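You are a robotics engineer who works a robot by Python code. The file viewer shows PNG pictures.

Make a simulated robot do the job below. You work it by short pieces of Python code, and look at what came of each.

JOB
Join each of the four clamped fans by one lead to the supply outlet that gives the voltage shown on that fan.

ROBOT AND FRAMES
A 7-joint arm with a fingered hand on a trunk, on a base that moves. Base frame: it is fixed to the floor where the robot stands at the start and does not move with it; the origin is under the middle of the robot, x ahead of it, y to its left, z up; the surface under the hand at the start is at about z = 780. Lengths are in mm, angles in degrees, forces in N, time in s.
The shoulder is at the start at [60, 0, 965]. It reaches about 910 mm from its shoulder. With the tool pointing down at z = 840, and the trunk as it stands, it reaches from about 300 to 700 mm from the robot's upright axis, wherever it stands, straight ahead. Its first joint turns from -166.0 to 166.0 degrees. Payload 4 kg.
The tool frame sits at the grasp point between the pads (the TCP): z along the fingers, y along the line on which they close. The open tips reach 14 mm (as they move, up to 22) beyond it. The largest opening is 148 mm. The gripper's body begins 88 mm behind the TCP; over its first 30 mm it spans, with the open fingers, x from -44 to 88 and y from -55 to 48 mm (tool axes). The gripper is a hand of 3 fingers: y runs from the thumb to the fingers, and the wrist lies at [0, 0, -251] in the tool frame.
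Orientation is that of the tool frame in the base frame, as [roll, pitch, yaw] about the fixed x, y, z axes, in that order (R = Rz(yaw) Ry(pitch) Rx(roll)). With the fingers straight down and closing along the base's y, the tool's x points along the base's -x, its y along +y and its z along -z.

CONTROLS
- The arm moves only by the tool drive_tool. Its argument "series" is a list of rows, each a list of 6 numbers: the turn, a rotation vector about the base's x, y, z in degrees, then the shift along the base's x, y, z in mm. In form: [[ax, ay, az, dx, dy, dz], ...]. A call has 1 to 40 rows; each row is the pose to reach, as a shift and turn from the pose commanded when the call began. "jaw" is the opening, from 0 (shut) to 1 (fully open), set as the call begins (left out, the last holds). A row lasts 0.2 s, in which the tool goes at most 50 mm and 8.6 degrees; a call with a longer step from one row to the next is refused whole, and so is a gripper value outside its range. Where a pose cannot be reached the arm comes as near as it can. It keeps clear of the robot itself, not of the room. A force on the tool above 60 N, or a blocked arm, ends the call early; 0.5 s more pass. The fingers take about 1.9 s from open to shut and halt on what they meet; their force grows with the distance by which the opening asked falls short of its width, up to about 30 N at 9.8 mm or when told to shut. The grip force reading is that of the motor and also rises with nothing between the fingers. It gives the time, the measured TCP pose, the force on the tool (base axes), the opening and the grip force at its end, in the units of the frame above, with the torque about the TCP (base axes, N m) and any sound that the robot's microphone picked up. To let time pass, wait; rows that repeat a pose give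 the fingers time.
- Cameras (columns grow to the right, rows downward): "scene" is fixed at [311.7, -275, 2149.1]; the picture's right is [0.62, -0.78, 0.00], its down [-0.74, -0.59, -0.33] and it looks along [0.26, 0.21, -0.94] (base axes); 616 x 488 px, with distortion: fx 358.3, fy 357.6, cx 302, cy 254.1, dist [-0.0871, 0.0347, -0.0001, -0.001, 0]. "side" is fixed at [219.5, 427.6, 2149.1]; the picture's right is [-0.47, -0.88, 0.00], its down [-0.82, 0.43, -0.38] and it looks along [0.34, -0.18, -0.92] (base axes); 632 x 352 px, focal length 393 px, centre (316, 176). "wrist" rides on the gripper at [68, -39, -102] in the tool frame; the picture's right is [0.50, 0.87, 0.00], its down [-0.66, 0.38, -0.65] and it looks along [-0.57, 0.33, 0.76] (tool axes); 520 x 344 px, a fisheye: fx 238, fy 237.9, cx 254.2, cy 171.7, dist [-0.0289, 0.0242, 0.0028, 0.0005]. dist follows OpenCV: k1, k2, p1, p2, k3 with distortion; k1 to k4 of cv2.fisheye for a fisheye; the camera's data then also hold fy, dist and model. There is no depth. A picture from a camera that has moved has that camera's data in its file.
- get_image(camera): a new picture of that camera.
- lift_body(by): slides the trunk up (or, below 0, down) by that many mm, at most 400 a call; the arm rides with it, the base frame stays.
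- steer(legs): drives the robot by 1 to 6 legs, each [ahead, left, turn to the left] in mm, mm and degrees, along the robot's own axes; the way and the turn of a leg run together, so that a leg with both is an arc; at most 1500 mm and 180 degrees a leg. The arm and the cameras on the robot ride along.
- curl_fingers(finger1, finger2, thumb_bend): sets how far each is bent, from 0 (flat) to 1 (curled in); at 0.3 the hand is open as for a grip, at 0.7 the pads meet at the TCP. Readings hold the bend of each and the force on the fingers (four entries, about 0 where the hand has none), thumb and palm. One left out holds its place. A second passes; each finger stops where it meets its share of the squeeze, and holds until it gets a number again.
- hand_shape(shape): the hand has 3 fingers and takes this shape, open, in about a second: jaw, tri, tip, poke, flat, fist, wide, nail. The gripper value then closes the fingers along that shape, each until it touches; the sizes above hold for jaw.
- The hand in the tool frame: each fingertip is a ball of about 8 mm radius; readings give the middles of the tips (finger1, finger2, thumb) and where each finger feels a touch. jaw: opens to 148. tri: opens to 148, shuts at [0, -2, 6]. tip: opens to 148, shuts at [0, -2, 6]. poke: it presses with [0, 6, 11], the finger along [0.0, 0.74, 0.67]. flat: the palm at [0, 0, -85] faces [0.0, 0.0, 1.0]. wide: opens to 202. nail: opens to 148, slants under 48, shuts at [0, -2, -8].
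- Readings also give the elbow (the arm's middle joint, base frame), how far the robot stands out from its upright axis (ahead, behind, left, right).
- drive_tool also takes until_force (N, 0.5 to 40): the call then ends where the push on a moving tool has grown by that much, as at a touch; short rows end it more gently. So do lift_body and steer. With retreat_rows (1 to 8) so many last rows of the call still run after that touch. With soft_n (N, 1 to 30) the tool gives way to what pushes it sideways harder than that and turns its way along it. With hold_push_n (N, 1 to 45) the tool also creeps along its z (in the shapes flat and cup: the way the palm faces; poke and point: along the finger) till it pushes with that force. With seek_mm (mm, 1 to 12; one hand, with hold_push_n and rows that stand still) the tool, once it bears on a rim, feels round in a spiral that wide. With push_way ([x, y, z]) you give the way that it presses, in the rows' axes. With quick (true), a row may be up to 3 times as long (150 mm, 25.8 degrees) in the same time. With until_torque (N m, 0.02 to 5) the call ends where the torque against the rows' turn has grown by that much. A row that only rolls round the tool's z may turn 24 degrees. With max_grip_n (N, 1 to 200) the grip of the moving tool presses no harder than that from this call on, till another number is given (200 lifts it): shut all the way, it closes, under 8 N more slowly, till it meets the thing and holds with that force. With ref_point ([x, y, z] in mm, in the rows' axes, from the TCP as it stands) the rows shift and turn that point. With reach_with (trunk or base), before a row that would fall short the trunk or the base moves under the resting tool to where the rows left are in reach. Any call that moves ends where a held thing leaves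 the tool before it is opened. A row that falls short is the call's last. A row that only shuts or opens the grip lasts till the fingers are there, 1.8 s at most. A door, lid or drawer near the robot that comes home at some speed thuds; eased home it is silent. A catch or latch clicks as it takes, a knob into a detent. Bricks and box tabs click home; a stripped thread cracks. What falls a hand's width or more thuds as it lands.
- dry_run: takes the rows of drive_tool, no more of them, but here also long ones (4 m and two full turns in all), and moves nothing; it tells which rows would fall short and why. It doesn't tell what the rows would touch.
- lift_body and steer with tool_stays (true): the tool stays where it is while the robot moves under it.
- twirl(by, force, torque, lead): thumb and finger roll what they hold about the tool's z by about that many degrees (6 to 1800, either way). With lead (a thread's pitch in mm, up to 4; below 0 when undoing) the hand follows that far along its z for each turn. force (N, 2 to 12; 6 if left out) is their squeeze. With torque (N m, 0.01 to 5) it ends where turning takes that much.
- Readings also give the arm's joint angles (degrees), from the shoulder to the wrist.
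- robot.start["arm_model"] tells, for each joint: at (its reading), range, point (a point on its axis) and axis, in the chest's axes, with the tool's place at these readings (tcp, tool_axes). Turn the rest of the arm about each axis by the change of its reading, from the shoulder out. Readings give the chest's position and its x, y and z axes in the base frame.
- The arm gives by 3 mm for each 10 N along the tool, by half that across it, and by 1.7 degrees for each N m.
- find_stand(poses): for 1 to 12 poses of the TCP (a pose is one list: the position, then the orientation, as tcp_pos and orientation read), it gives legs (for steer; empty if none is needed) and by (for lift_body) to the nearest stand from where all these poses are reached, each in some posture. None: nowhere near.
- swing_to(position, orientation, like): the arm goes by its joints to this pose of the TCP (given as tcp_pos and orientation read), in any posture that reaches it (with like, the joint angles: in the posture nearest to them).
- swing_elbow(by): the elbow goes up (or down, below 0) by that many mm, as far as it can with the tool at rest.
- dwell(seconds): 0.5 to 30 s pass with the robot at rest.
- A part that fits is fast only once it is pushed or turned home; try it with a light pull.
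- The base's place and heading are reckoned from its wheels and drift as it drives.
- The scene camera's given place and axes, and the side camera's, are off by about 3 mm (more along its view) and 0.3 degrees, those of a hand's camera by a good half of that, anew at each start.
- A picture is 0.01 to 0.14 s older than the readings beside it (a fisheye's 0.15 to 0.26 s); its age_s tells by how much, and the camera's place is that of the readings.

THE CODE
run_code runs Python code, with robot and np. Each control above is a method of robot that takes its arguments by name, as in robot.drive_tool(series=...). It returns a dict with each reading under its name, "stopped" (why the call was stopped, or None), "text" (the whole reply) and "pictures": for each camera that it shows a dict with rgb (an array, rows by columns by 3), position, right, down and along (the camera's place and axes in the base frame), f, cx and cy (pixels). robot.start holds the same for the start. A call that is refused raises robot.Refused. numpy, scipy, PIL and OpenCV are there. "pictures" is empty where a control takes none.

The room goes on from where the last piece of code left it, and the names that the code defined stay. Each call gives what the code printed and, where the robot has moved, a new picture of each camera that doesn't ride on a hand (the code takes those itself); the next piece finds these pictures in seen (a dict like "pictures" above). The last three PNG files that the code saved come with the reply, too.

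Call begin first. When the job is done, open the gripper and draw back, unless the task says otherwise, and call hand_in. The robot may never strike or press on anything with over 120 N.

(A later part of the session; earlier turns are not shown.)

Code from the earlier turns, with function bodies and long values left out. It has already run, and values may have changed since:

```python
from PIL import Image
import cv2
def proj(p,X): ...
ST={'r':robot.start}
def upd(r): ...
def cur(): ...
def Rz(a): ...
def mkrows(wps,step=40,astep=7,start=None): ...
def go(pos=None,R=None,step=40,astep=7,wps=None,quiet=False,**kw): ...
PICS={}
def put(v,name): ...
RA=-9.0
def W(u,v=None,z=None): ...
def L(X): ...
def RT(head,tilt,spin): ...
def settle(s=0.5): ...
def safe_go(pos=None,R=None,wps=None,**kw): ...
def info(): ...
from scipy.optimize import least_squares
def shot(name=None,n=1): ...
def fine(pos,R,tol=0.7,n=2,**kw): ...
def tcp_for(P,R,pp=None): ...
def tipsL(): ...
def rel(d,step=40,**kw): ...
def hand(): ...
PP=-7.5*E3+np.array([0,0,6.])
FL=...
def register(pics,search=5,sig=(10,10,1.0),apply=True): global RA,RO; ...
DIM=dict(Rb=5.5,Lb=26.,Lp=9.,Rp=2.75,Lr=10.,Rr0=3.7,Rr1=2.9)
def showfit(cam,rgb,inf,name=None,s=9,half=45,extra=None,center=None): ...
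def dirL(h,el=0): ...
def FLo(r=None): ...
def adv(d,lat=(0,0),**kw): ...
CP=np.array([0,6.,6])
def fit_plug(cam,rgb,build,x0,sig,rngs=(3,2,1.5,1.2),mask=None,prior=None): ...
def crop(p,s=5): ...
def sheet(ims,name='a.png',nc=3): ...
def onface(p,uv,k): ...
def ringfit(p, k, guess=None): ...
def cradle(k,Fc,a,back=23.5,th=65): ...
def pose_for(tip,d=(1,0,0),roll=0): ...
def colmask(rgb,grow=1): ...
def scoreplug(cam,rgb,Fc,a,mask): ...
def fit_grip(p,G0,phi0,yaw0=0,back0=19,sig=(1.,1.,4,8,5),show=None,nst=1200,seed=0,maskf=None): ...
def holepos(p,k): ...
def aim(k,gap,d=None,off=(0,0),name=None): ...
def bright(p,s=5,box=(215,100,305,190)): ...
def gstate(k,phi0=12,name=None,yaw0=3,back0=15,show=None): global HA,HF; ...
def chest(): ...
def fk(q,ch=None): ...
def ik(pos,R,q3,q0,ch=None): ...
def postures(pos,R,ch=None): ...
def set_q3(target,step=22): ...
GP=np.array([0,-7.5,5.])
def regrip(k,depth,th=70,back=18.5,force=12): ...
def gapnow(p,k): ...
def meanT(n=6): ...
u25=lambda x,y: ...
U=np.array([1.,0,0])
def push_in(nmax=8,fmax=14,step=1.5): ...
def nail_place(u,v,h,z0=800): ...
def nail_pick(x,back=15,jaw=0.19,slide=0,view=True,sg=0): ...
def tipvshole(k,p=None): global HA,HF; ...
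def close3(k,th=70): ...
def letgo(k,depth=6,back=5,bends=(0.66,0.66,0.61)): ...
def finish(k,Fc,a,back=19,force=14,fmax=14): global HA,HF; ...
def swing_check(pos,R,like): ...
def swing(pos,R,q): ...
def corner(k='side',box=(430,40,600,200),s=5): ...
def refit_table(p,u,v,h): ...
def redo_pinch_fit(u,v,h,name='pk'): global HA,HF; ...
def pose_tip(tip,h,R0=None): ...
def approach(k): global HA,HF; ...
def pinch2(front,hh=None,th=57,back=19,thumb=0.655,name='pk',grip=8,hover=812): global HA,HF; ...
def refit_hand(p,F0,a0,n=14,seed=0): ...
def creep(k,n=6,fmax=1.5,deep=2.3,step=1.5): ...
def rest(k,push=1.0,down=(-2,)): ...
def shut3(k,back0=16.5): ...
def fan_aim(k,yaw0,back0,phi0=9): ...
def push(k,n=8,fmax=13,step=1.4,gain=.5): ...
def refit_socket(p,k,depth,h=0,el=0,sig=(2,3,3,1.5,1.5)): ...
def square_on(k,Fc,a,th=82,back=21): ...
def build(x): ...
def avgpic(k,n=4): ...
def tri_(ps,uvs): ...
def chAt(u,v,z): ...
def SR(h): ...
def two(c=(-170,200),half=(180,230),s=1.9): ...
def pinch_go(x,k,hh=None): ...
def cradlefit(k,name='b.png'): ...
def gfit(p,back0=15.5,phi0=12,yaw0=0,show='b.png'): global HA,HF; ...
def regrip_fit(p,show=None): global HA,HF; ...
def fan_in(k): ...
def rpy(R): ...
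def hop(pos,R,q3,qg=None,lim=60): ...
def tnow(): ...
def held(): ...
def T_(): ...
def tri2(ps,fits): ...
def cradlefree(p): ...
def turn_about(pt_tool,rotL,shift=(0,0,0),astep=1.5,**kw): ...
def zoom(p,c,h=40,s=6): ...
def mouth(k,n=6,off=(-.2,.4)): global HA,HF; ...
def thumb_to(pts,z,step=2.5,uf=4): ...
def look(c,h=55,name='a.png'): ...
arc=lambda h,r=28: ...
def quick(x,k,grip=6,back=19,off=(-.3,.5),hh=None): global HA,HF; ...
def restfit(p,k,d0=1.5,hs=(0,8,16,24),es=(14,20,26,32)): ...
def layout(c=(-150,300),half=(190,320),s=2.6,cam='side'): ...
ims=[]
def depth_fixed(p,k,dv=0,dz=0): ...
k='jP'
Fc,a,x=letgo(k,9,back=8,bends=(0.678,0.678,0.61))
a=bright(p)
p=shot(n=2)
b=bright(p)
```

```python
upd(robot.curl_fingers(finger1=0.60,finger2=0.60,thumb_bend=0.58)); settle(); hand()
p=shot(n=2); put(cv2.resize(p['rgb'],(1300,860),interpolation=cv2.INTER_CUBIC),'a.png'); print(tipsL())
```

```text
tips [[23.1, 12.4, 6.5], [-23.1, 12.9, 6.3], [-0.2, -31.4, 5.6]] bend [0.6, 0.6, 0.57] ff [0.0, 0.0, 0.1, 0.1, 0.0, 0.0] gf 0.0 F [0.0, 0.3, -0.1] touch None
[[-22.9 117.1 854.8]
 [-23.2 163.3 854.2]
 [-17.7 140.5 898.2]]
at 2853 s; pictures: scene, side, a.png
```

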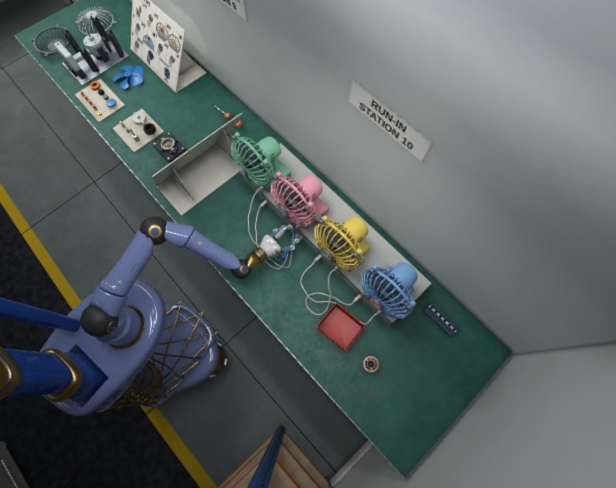

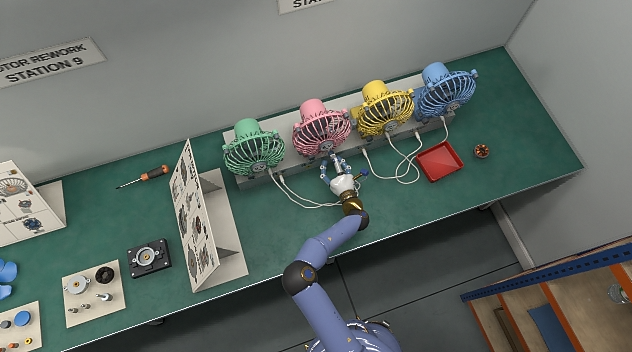

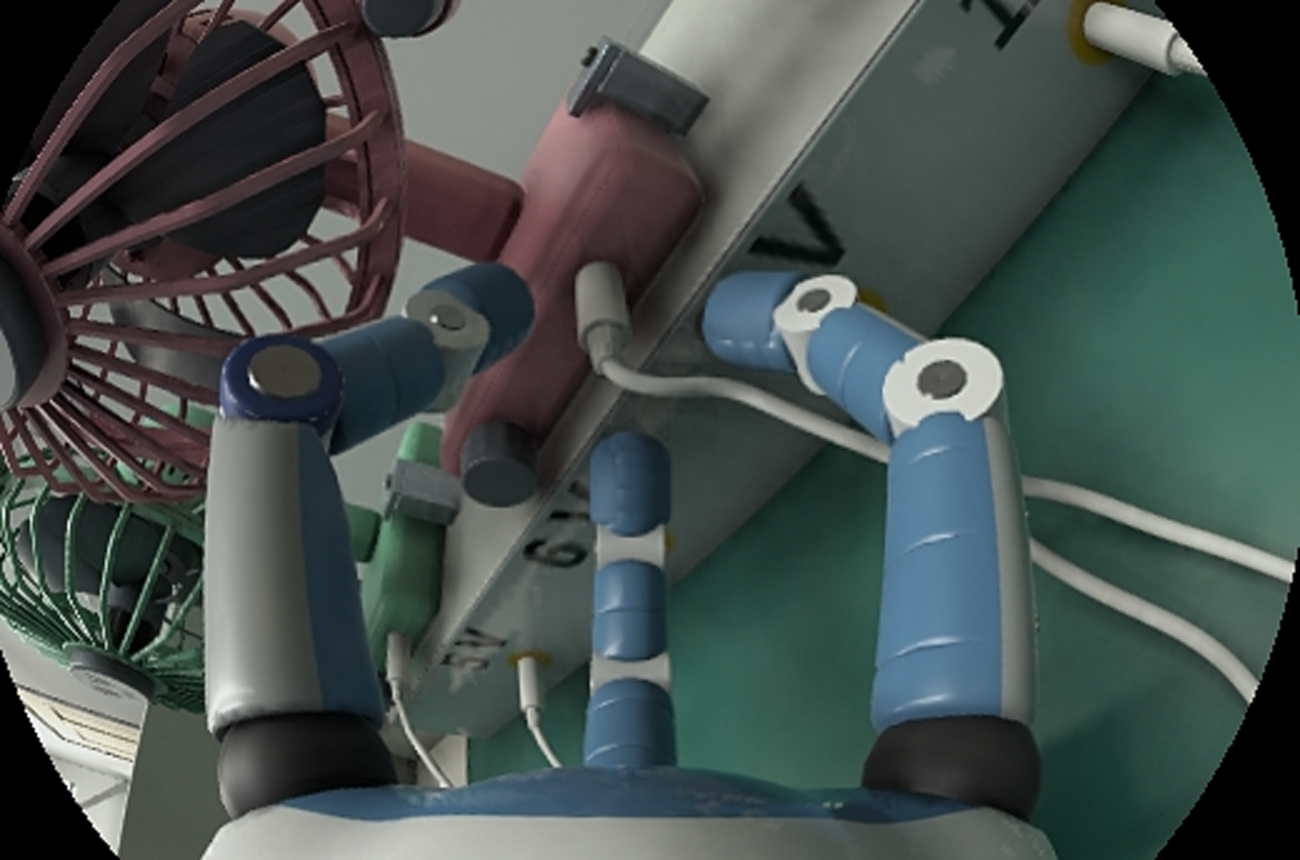

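```python
rel([-60,0,8],step=5,until_force=2.5); settle(); hand()
p=shot(n=2); put(cv2.resize(p['rgb'],(1300,860),interpolation=cv2.INTER_CUBIC),'a.png'); print(tipsL())
```

```text
t 2855.8 pos [665.8, 105.5, 874.4] ori [-98.1, -0.2, -98.5] F [0.9, 0.0, 0.1] w 35.8 gf 0.1 stop: None
tips [[23.1, 12.4, 6.5], [-23.1, 12.9, 6.3], [-0.2, -31.4, 5.6]] bend [0.6, 0.6, 0.57] ff [0.1, 0.0, 0.0, 0.0, 0.1, 0.1] gf 0.0 F [0.1, -0.1, -0.3] touch None
[[-84.4 117.1 861.2]
 [-84.7 163.3 860.6]
 [-79.2 140.5 904.6]]
at 2856 s; pictures: scene, side, a.png
```

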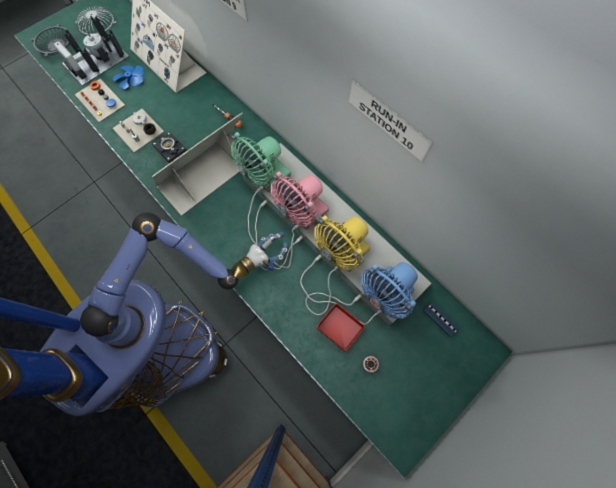

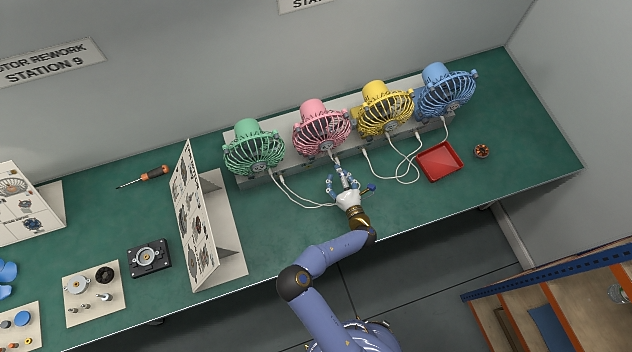

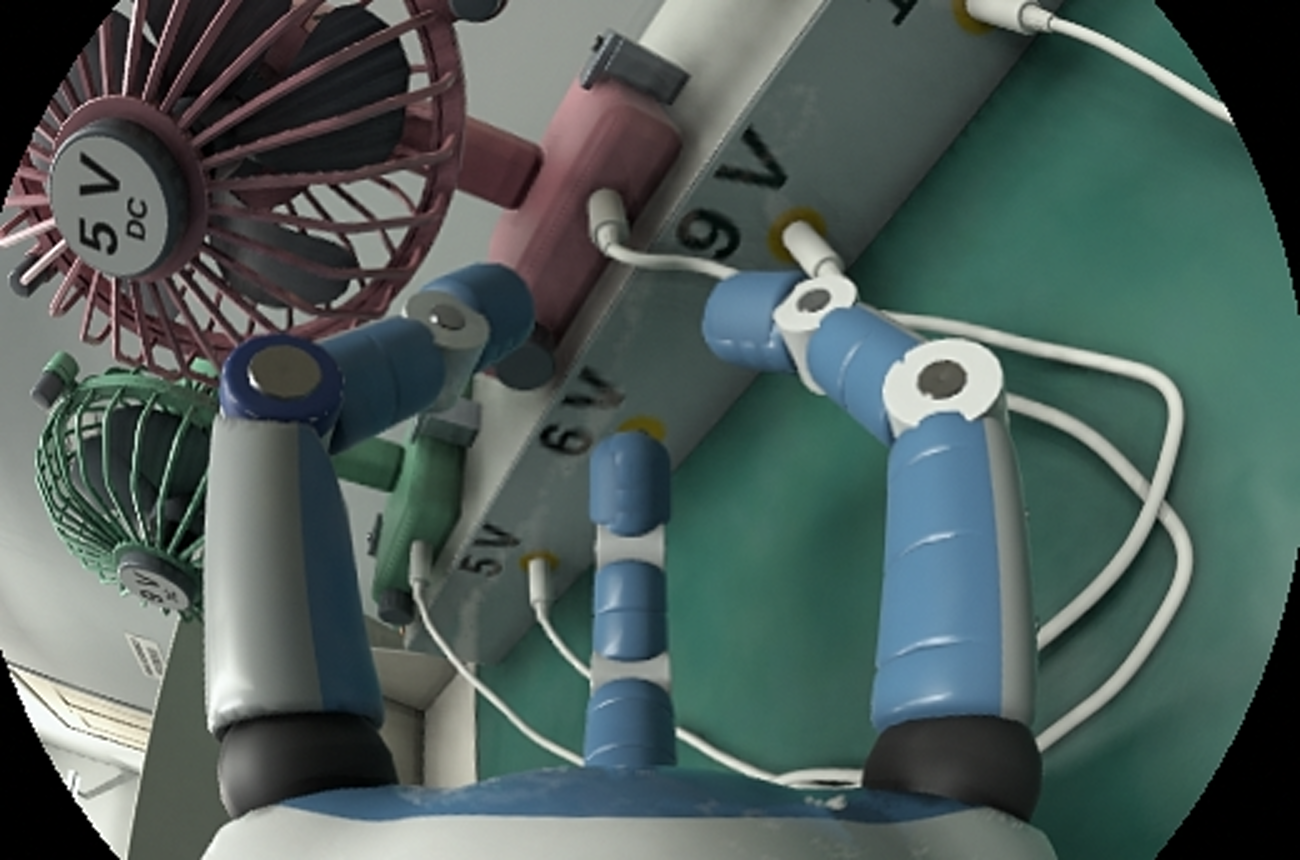

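```python
info(); print(GP,PP,CP,DIM,FL['o5'],U)
R=RT(0,74,-90)
wps=[(W(-125,140,895),R),(W(-125,325,895),R),(W(-100,330,850),R),(W(-45,332,812),R)]
d=robot.dry_run(series=mkrows(wps,40,7)); print(d['text'])
```

```text
L tcp [-89.1 140.2 874.3] elbow [-430.6  398.9 1084.9] wrist [-337.6  140.2  909.7] q [-17.2, 73.6, -59.7, 110.3, -7.2, -75.8, -122.9] base [-13.4, 348.9, -0.4]
[ 0.  -7.5  5. ] [0.  7.5 6. ] [0. 6. 6.] {'Rb': 6.0, 'Lb': 26.0, 'Lp': 9.5, 'Rp': 2.75, 'Lr': 10.0, 'Rr0': 3.7, 'Rr1': 2.9} (0, 331.8, 808.5) [1. 0. 0.]
every row is in reach
fingertips at the last pose, as now bent (base frame): [[737.0, 265.0, 798.0], [743.0, 310.0, 798.0], [752.0, 286.0, 841.0]]
at 2856 s; pictures: scene, side
```

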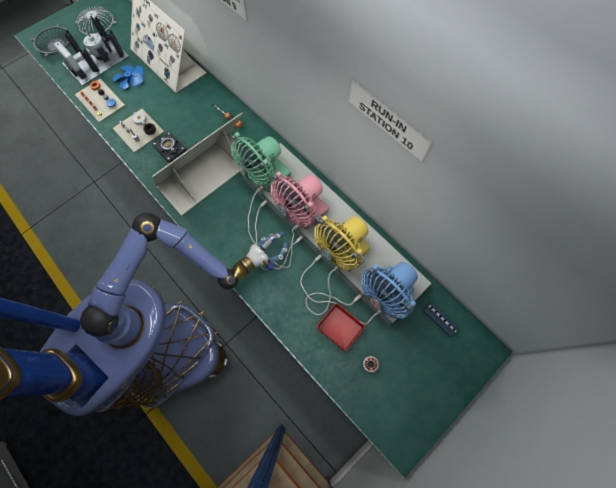

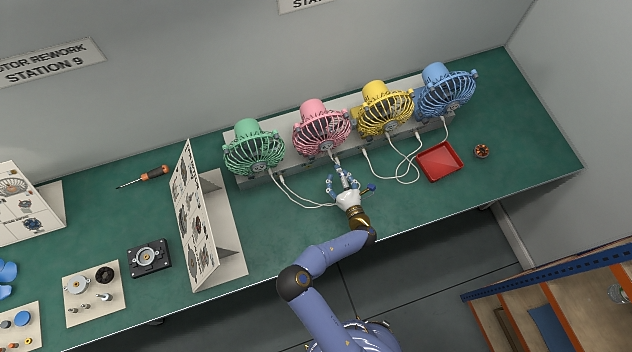

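```python
R=RT(0,74,-90)
go(wps=[(W(-125,140,895),R),(W(-125,320,895),R)],step=12,astep=3,until_force=3); settle(); info()
p=shot(n=2); put(cv2.resize(p['rgb'],(1300,860),interpolation=cv2.INTER_CUBIC),'a.png'); put(layout(),'b.png')
```

```text
t 2865.6 pos [657.3, 290.3, 894.5] ori [-106.3, 0.0, -98.7] F [0.6, 1.0, -0.7] w 35.8 gf 0.1 stop: None
L tcp [-124.8  321.7  894.5] elbow [-543.3  526.  1144.7] wrist [-365.7  322.4  964.9] q [-48.8, 63.3, -64.2, 123.8, -6.1, -53.9, -121.7] base [-13.4, 348.9, -0.4]
at 2866 s; pictures: scene, side, a.png, b.png
```

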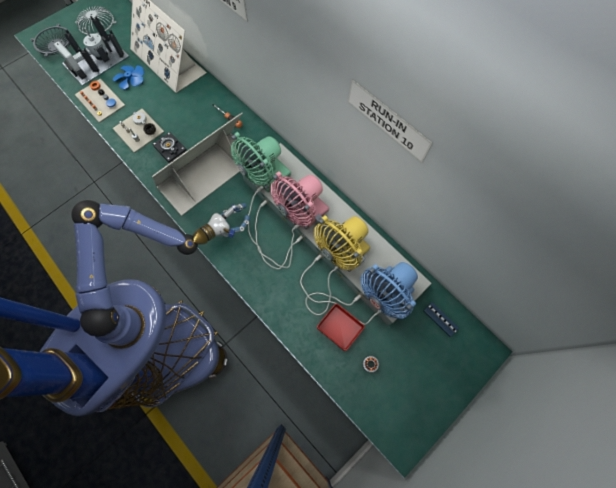

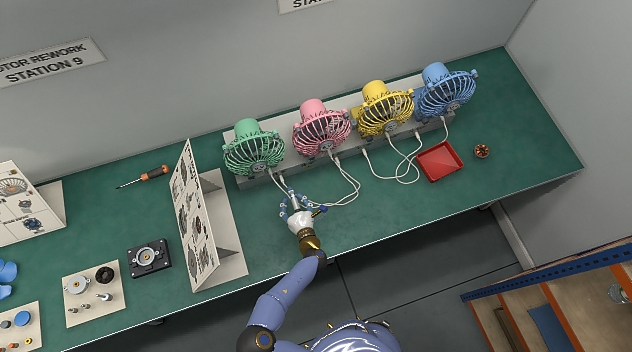

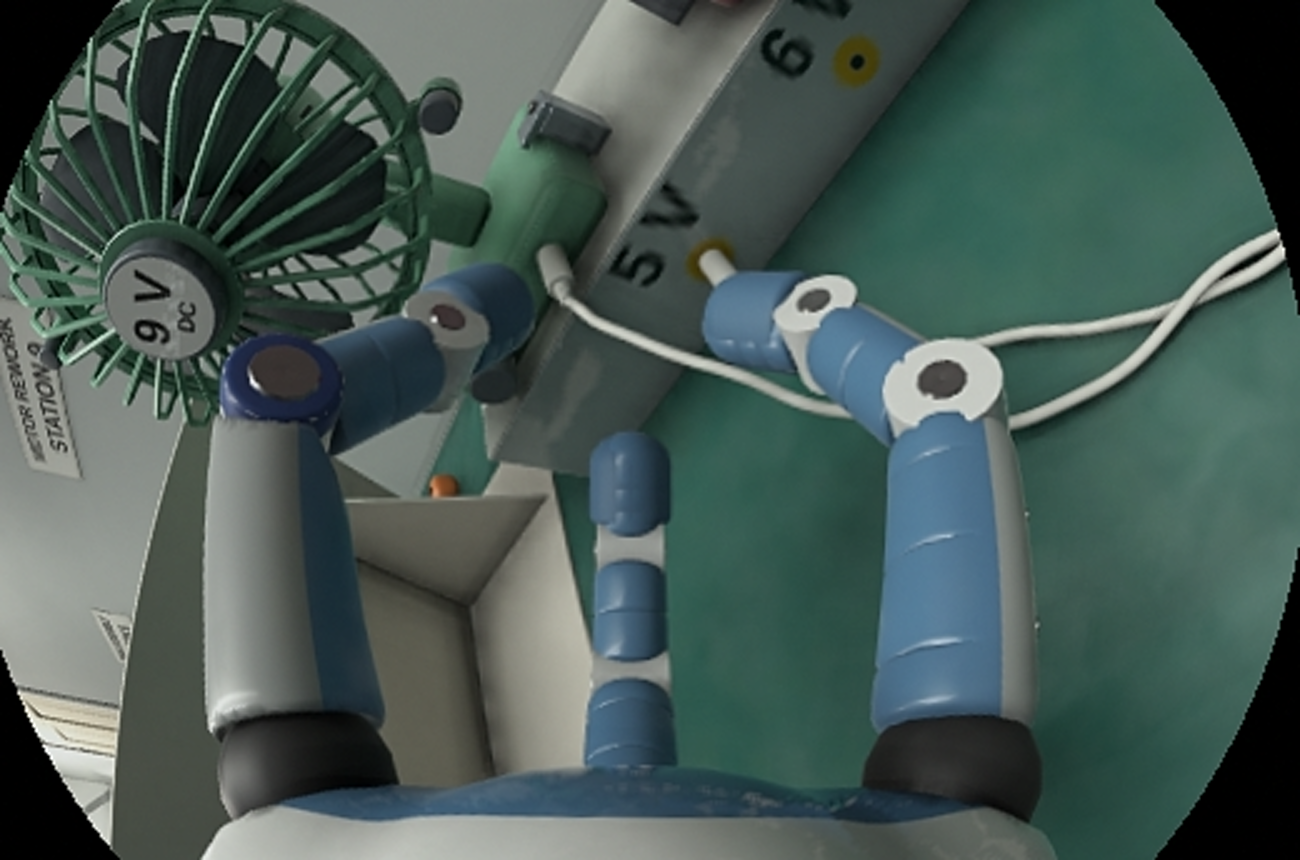

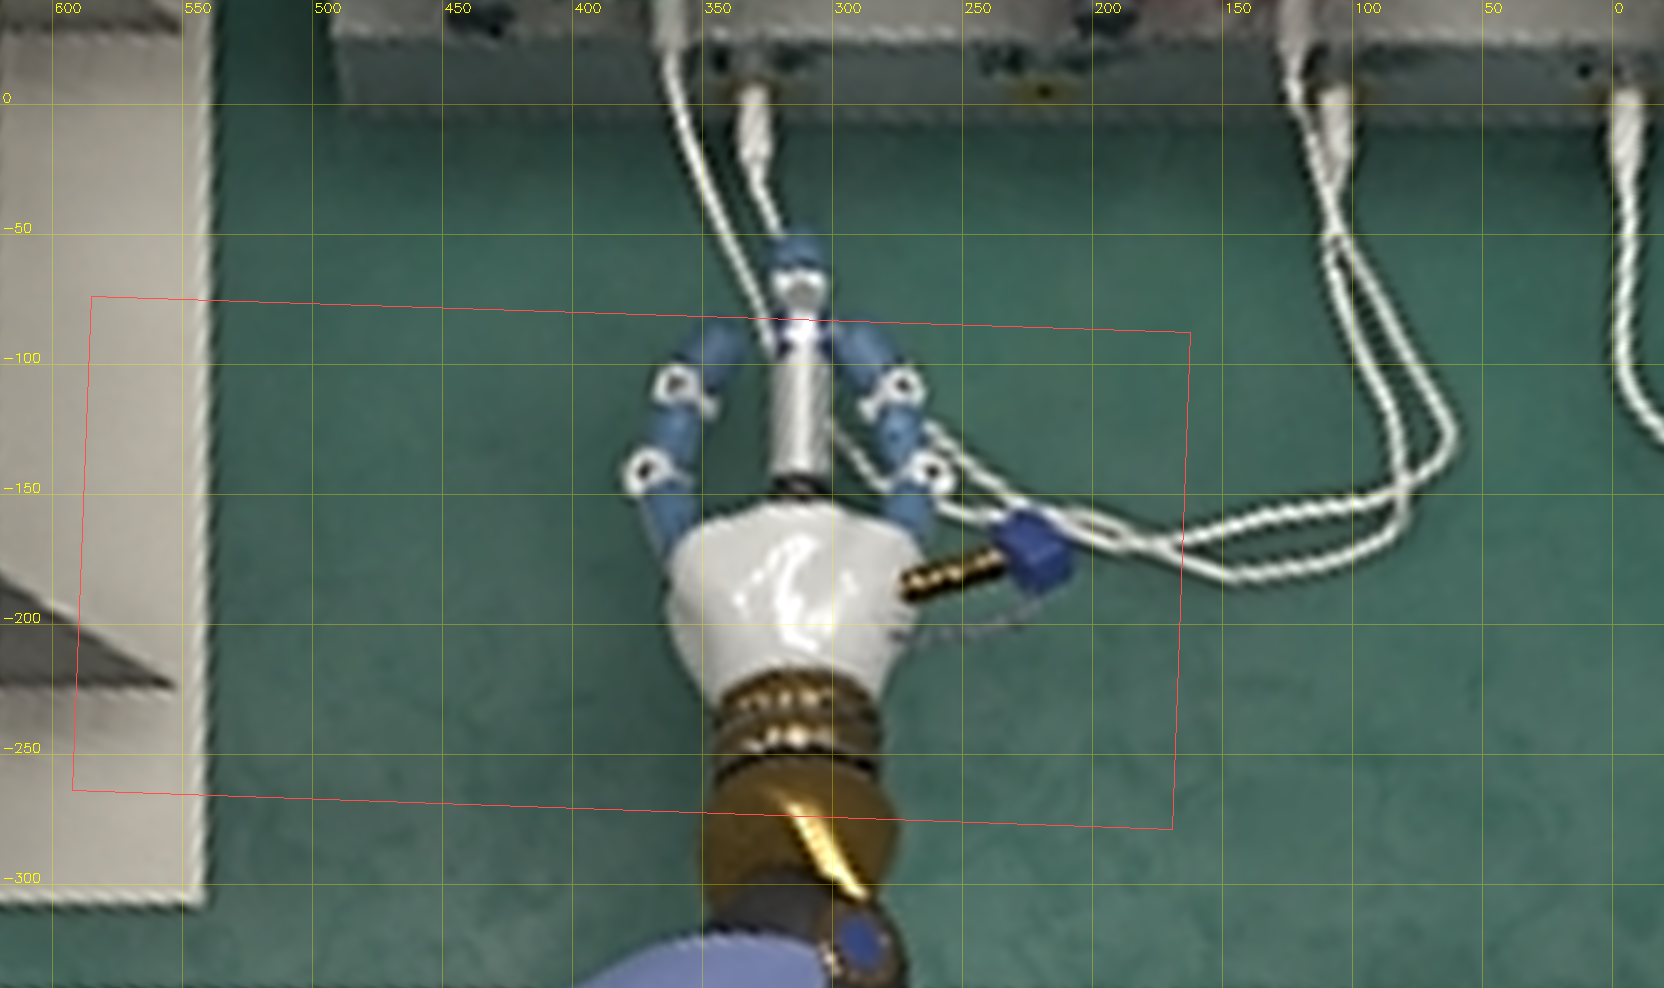

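```python
R=RT(0,74,-90)
go(W(-100,335,862),R,step=5,astep=3,until_force=2.5); settle(); info(); print(tipsL())
p=shot('v1',n=3); put(cv2.resize(p['rgb'],(1300,860),interpolation=cv2.INTER_CUBIC),'c.png')
register([p],apply=False)
ims=[]
for k in ['o5','jG']:
    refit_socket(p,k,8.5); 
    from PIL import Image
    ims.append(np.array(Image.open('a.png')))
put(np.hstack(ims),'a.png')
```

```text
t 2868.4 pos [683.7, 298.0, 862.0] ori [-105.5, 0.0, -98.6] F [0.3, 0.2, 1.1] w 35.8 gf 0.1 stop: None
L tcp [-99.8 333.4 861.9] elbow [-526.7  532.1 1108.4] wrist [-341.7  333.7  929. ] q [-46.8, 69.6, -60.9, 117.3, -0.3, -52.3, -121.7] base [-13.4, 348.9, -0.4]
[[-96.9 310.3 848.2]
 [-97.1 356.5 847.8]
 [-86.  333.5 890.7]]
Traceback (most recent call last):
  File "code420", line 4, in <module>
    register([p],apply=False)
    ~~~~~~~~^^^^^^^^^^^^^^^^^
  File "code40", line 18, in register
    s=least_squares(f,np.zeros(3),loss='soft_l1',f_scale=.5)
  File "code40", line 17, in <lambda>
    f=lambda x:np.r_[np.concatenate([proj(p,X(x,k))-uv for p,k,uv in ob]),x/np.array(sig)*.4]
                     ~~~~~~~~~~~~~~^^^^^^^^^^^^^^^^^^^^^^^^^^^^^^^^^^^^^^
ValueError: need at least one array to concatenate
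at 2869 s; pictures: scene, side, c.png
```

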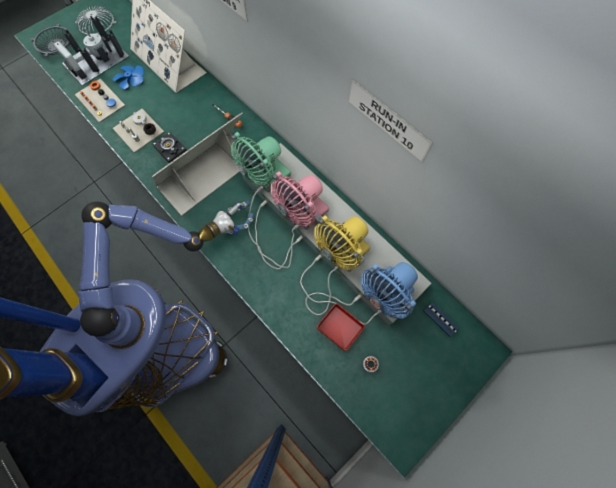

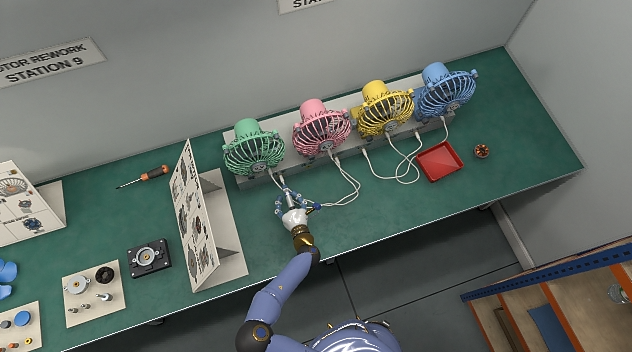

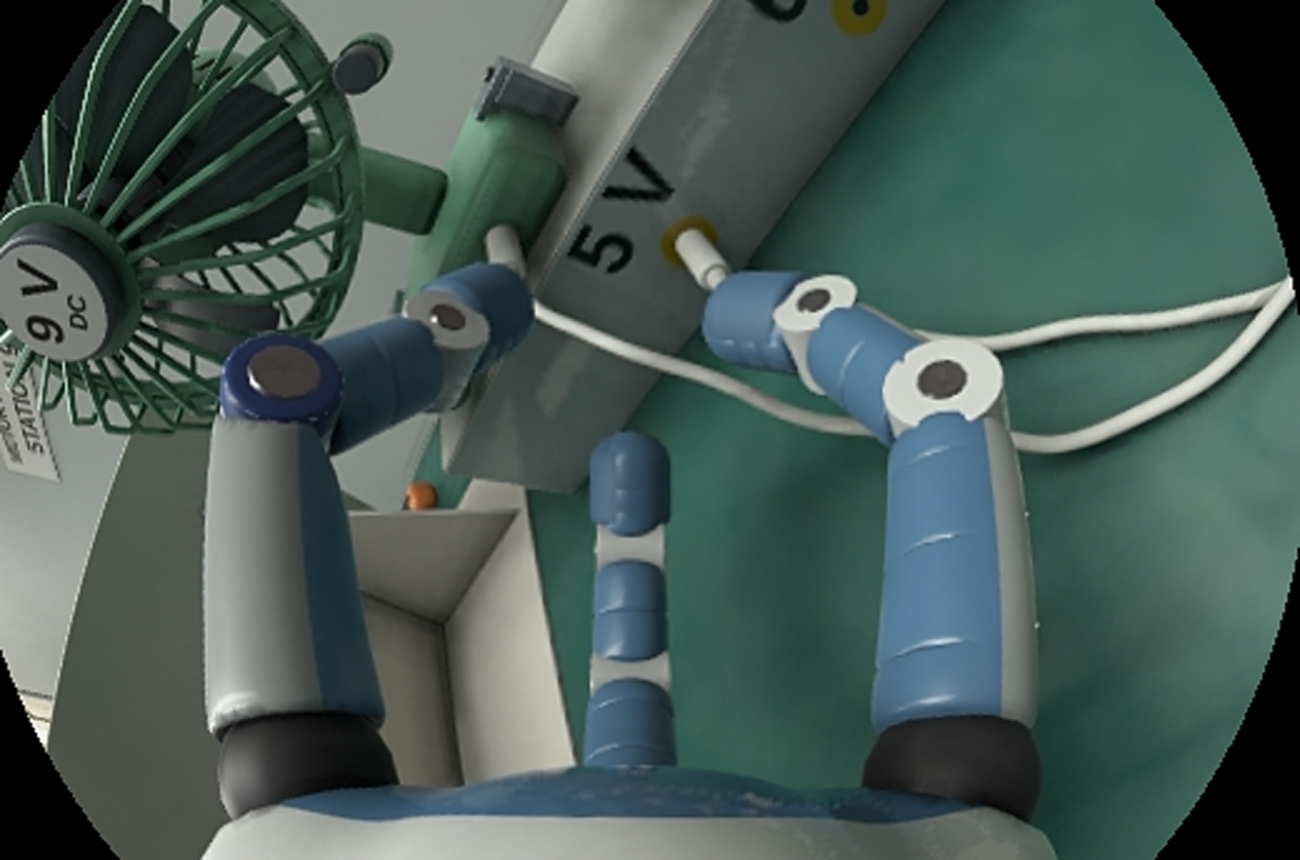

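```python
from scipy.ndimage import map_coordinates
def ringfit(p,k,Rr=None):
    rgb=p['rgb'].astype(float); Y=(rgb[...,0]+rgb[...,1])/2-rgb[...,2]
    Y=Y/np.maximum(rgb.sum(2)/3,20)
    x=np.array([0,0,Rr or 11.]); c0=np.array(FL[k],float)
    for it in range(4):
        obs=[]
        for a in np.radians(np.arange(0,360,6)):
            d=np.array([0,np.cos(a),np.sin(a)]); rs=x[2]+np.arange(-3,3.01,.1)
            uv=proj(p,[W(c0+[0,x[0],x[1]]+r*d) for r in rs]); y=map_coordinates(Y,[uv[:,1],uv[:,0]],order=1)
            lum=map_coordinates(rgb[...,2],[uv[:,1],uv[:,0]],order=1)
            if lum.max()>np.percentile(rgb[...,2],60)+45: continue
            if y[:8].max()-y[-5:].mean()<.45: continue
            th=(y[:15].max()+y[-5:].mean())/2; i=np.where(y>th)[0][-1]
            obs.append(np.array([x[0],x[1]])+rs[i]*d[1:])
        obs=np.array(obs)
        f=lambda y:np.r_[np.linalg.norm(obs-y[:2],axis=1)-y[2],(y[2]-(Rr or y[2]))*10]
        s=least_squares(f,x,loss='soft_l1',f_scale=.3); x=s.x
    return x,len(obs),np.std(s.fun[:-1])
def seatfit(p,k,Rr=None,name=None):
    xr,n,sd=ringfit(p,k,Rr)
    def build(x):
        a=dirL(x[1],x[2]); tip=np.array(FL[k])+[x[0],xr[0]+x[3],xr[1]+x[4]]; return W(tip-DIM['Lp']*a),Rz(RA)@a
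    out=[]
    for d0 in (4,6.5,9):
        x,inf=fit_plug(p,p['rgb'],build,np.array([d0,0,0,0,0.]),np.array([8,2,2,.3,.3]),(3,2,1.5,1.2),prior=np.array([7,0,0,0,0.]))
        out.append((inf['n']-40*inf['rms'],x,inf))
    s,x,inf=max(out,key=lambda t:t[0])
    print(k,'ring',xr.round(1),n,round(sd,2),'plug',x.round(1),inf['n'],round(inf['rms'],2),'all',[round(o[1][0],1) for o in out])
    ring=proj(p,[W(np.array(FL[k])+[0,xr[0]+xr[2]*np.cos(a),xr[1]+xr[2]*np.sin(a)]) for a in np.linspace(0,6.28,24)])
    return showfit(p,p['rgb'],inf,name,s=14,half=28,extra=ring)
p=PICS['v1']; im=seatfit(p,'o5',name='a.png')
```

```text
o5 ring [ 0.   1.3 10.9] 43 0.15 plug [ 8.1  2.6  0.5  0.  -0. ] 64 0.26 all [np.float64(8.0), np.float64(8.1), np.float64(8.1)]
at 2869 s; pictures: a.png
```

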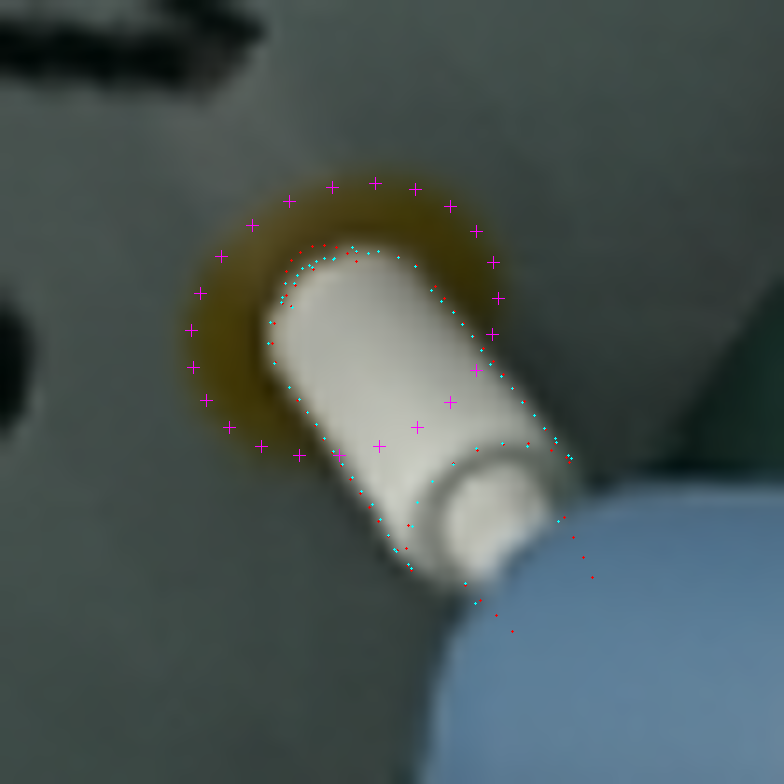

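```python
def view(k,name,off,th):
    R=RT(0,th,-90); T=W(np.array(FL[k])+off); pl=L(cur()[0]); tl=L(T)
    r=go(wps=[(W(-115,pl[1],max(pl[2],885)),cur()[1]),(W(-115,tl[1],max(tl[2],885)),R),(T,R)],step=12,astep=3,until_force=3,quiet=True)
    if r['stopped']: print('STOP',r['stopped']); raise RuntimeError
    fine(T,R); settle(); return shot(name,n=3)
OJ=np.array([-95,0,2.]); OO=np.array([-100,1.6,53.4])
pj=view('jG','vjG',OJ,82); refit_socket(pj,'jG',8.5); a=np.array(Image.open('a.png'))
pj=view('jP','vjP',OJ,82); refit_socket(pj,'jP',8.5); b=np.array(Image.open('a.png'))
put(np.hstack([a,b]),'a.png')
po=view('o9','vo9',OO,74); c=seatfit(po,'o9')
po=view('o12','vo12',OO,74); d=seatfit(po,'o12'); put(np.hstack([im,c,d]),'b.png'); info()
```

```text
socket refit depth,head,elev,dv,dz [8.4 0.2 3.6 0.1 1.6] 67 0.21
socket refit depth,head,elev,dv,dz [ 8.  -1.3 -0.5  0.   1.3] 69 0.21
o9 ring [ 0.6  1.2 11. ] 43 0.17 plug [8.7 1.3 1.3 0.2 0. ] 63 0.27 all [np.float64(8.6), np.float64(9.0), np.float64(8.7)]
o12 ring [ 1.   1.7 11. ] 43 0.15 plug [8.  1.2 0.  0.1 0. ] 61 0.28 all [np.float64(8.0), np.float64(7.9), np.float64(7.8)]
L tcp [-99.8   0.9 863.4] elbow [-400.7  300.6 1049.9] wrist [-341.2    2.   932.2] q [0.0, 81.0, -69.0, 96.8, -20.2, -79.9, -109.8] base [-13.4, 348.9, -0.4]
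at 2903 s; pictures: scene, side, a.png
```

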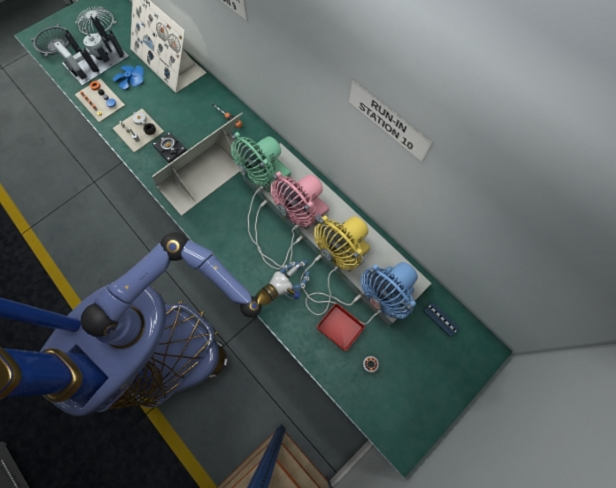

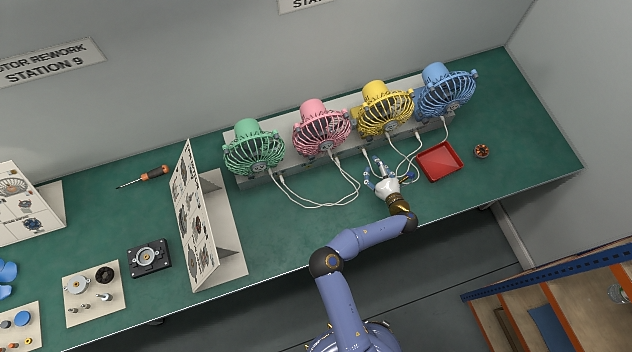

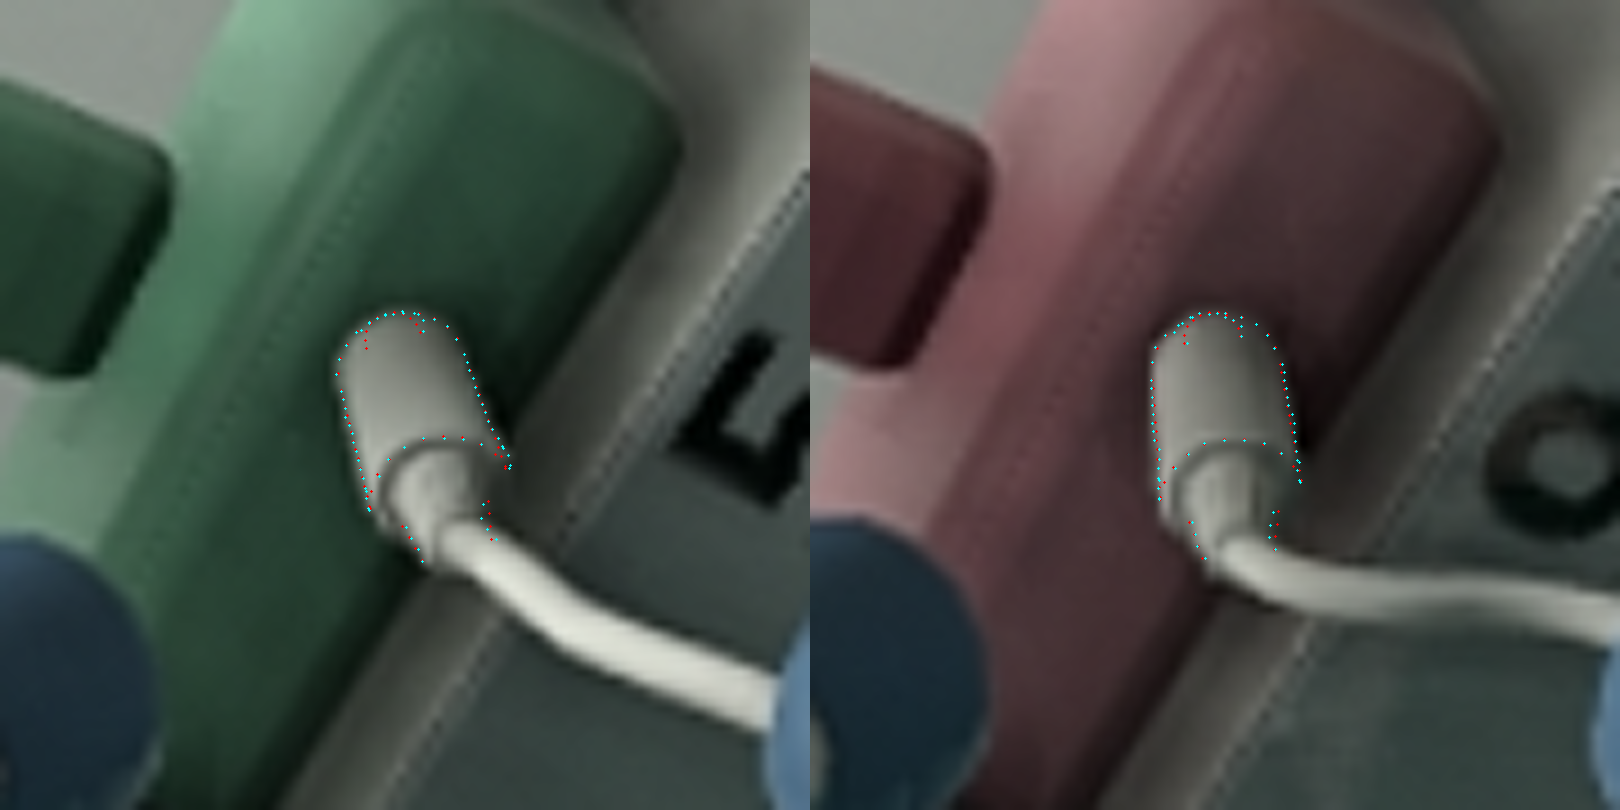

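```python
put(np.hstack([im,c,d])[:, :],'a.png'); put(layout(),'b.png')
```

```text
at 2903 s; pictures: b.png
```

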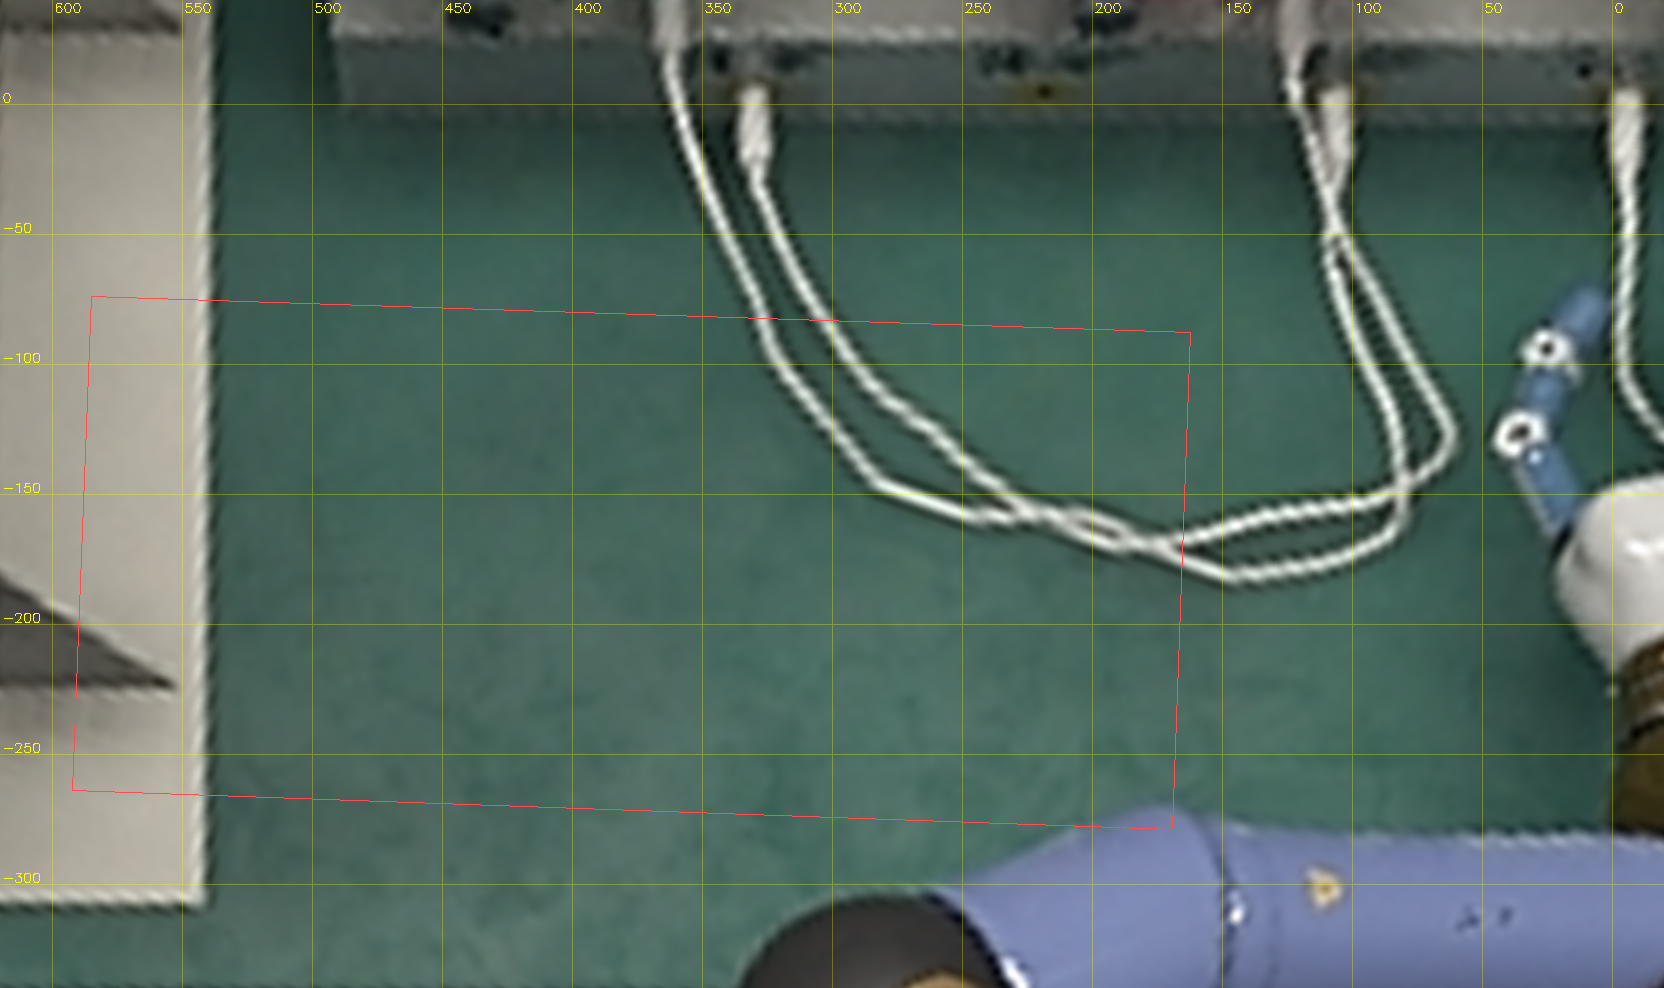

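```python
put(cv2.resize(np.hstack([im,c,d]),None,fx=.6,fy=.6,interpolation=cv2.INTER_AREA),'b.png')
rel([-25,0,45],step=6,until_force=3)
upd(robot.curl_fingers(finger1=0.5,finger2=0.5,thumb_bend=0.6)); hand()
t=np.array(ST['r']['fingertips']); RK=(t[0]+t[1])/2; print(RK)
R=RT(0,52,-90)
wps=[(tcp_for(W(-205,240,880),R,RK),R),(tcp_for(W(-205,240,790),R,RK),R),(tcp_for(W(-85,215,790),R,RK),R)]
print(robot.dry_run(series=mkrows(wps,40,7))['text'])
safe_go(*wps[0],step=12,astep=3,until_force=3); info(); print(tipsL())
```

```text
t 2905.2 pos [609.5, -24.6, 906.4] ori [-106.0, 0.1, -98.9] F [0.0, 0.5, -0.1] w 35.8 gf 0.0 stop: None
tips [[39.2, 21.6, 6.1], [-39.6, 21.8, 6.3], [-0.2, -25.7, 5.4]] bend [0.5, 0.5, 0.6] ff [0.0, 0.0, 0.0, 0.0, 0.1, 0.1] gf 0.1 F [0.4, 0.1, -0.2] touch None
[-0.2 21.7  6.2]
every row is in reach
fingertips at the last pose, as now bent (base frame): [[675.0, 139.0, 791.0], [686.0, 216.0, 791.0], [710.0, 173.0, 829.0]]
t 2916.6 pos [574.2, 217.0, 902.4] ori [-127.7, -0.3, -98.7] F [0.5, 0.6, -0.2] w 47.1 gf 0.0 stop: None
L tcp [-196.2  237.   902.4] elbow [-532.4  522.1 1138.3] wrist [-394.8  238.4 1055.9] q [-47.3, 67.0, -86.9, 129.4, -50.6, -64.6, -92.2] base [-13.4, 348.9, -0.4]
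[[-204.7  197.7  881.8]
 [-204.7  276.   880.3]
 [-176.2  237.2  919.4]]
at 2917 s; pictures: scene, side, b.png
```

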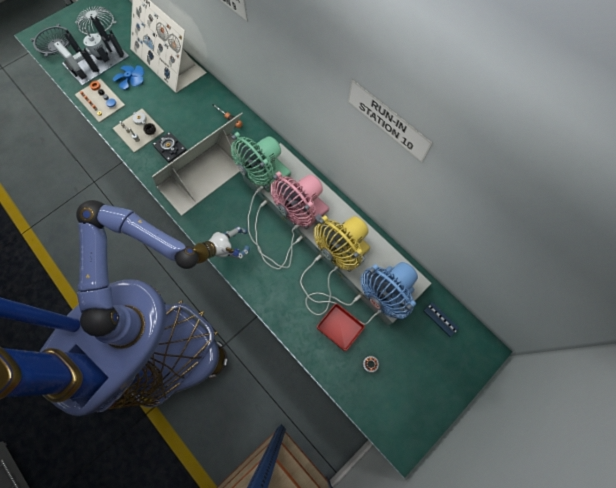

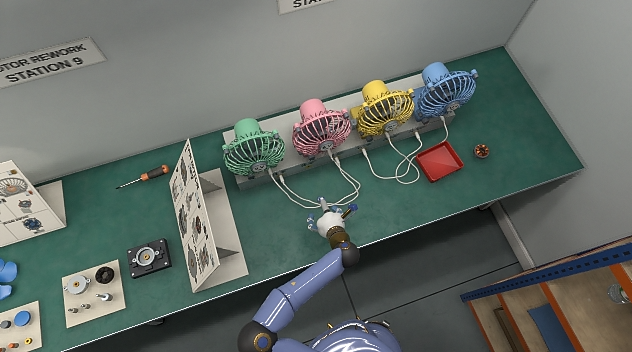

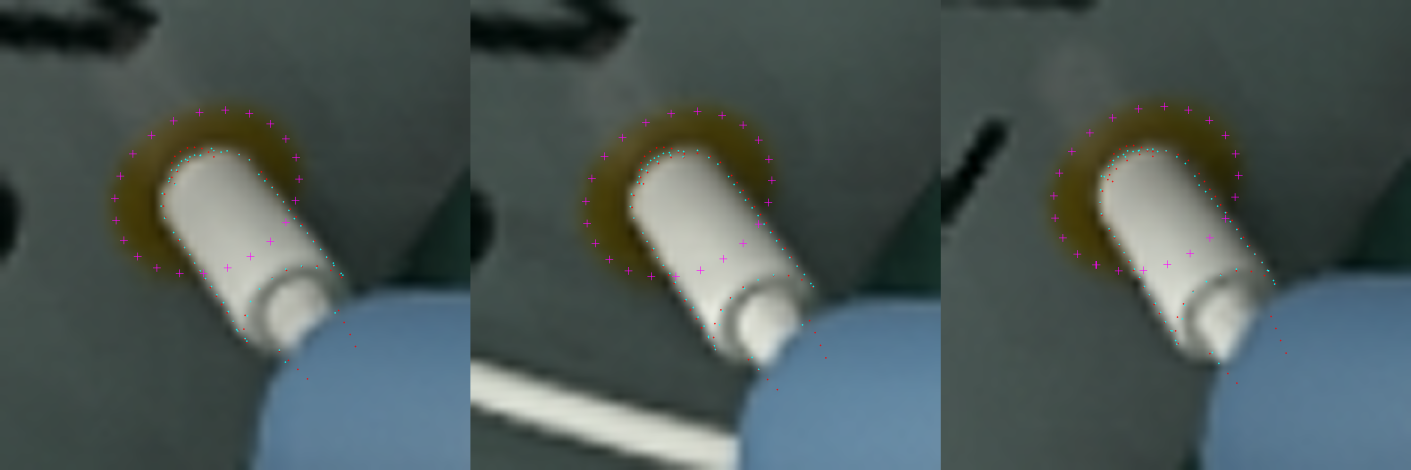

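```python
R=RT(0,52,-90); T=tcp_for(W(-205,240,800),R,RK)
go(T,R,step=8,astep=3,until_force=3); fine(T,R); settle(); print(tipsL())
rel([0,0,-16],step=1.5,until_force=1.5); settle(); print(tipsL(),FLo()); hand()
p=look((-150,230),h=110)
```

```text
t 2920.3 pos [574.5, 223.0, 821.5] ori [-128.2, 0.4, -98.4] F [0.3, 0.3, -0.1] w 47.1 gf 0.1 stop: None
[[-205.   200.4  800.2]
 [-205.5  278.7  799. ]
 [-176.6  239.9  837.9]]
t 2924.3 pos [573.6, 220.0, 810.9] ori [-127.8, -0.1, -98.4] F [1.5, -1.5, 2.7] w 47.7 gf 1.6 stop: stopped in row 9: the force on the tool changed by as much as was asked; the commanded pose now lies on the row's line, as far along as the tool got
[[-207.   202.9  786.9]
 [-208.5  281.1  787.6]
 [-178.5  241.   827. ]] [0.2 0.1 3.2]
tips [[37.7, 23.5, 7.5], [-40.5, 23.7, 5.9], [-0.2, -25.7, 5.4]] bend [0.5, 0.5, 0.6] ff [1.8, 1.8, 0.0, 0.1, 0.1, 0.0] gf 1.6 F [-0.5, -0.8, 3.8] touch [[36.9, 27.5, 15.4], [-38.6, 28.3, 14.7], None]
at 2925 s; pictures: scene, side, a.png
```

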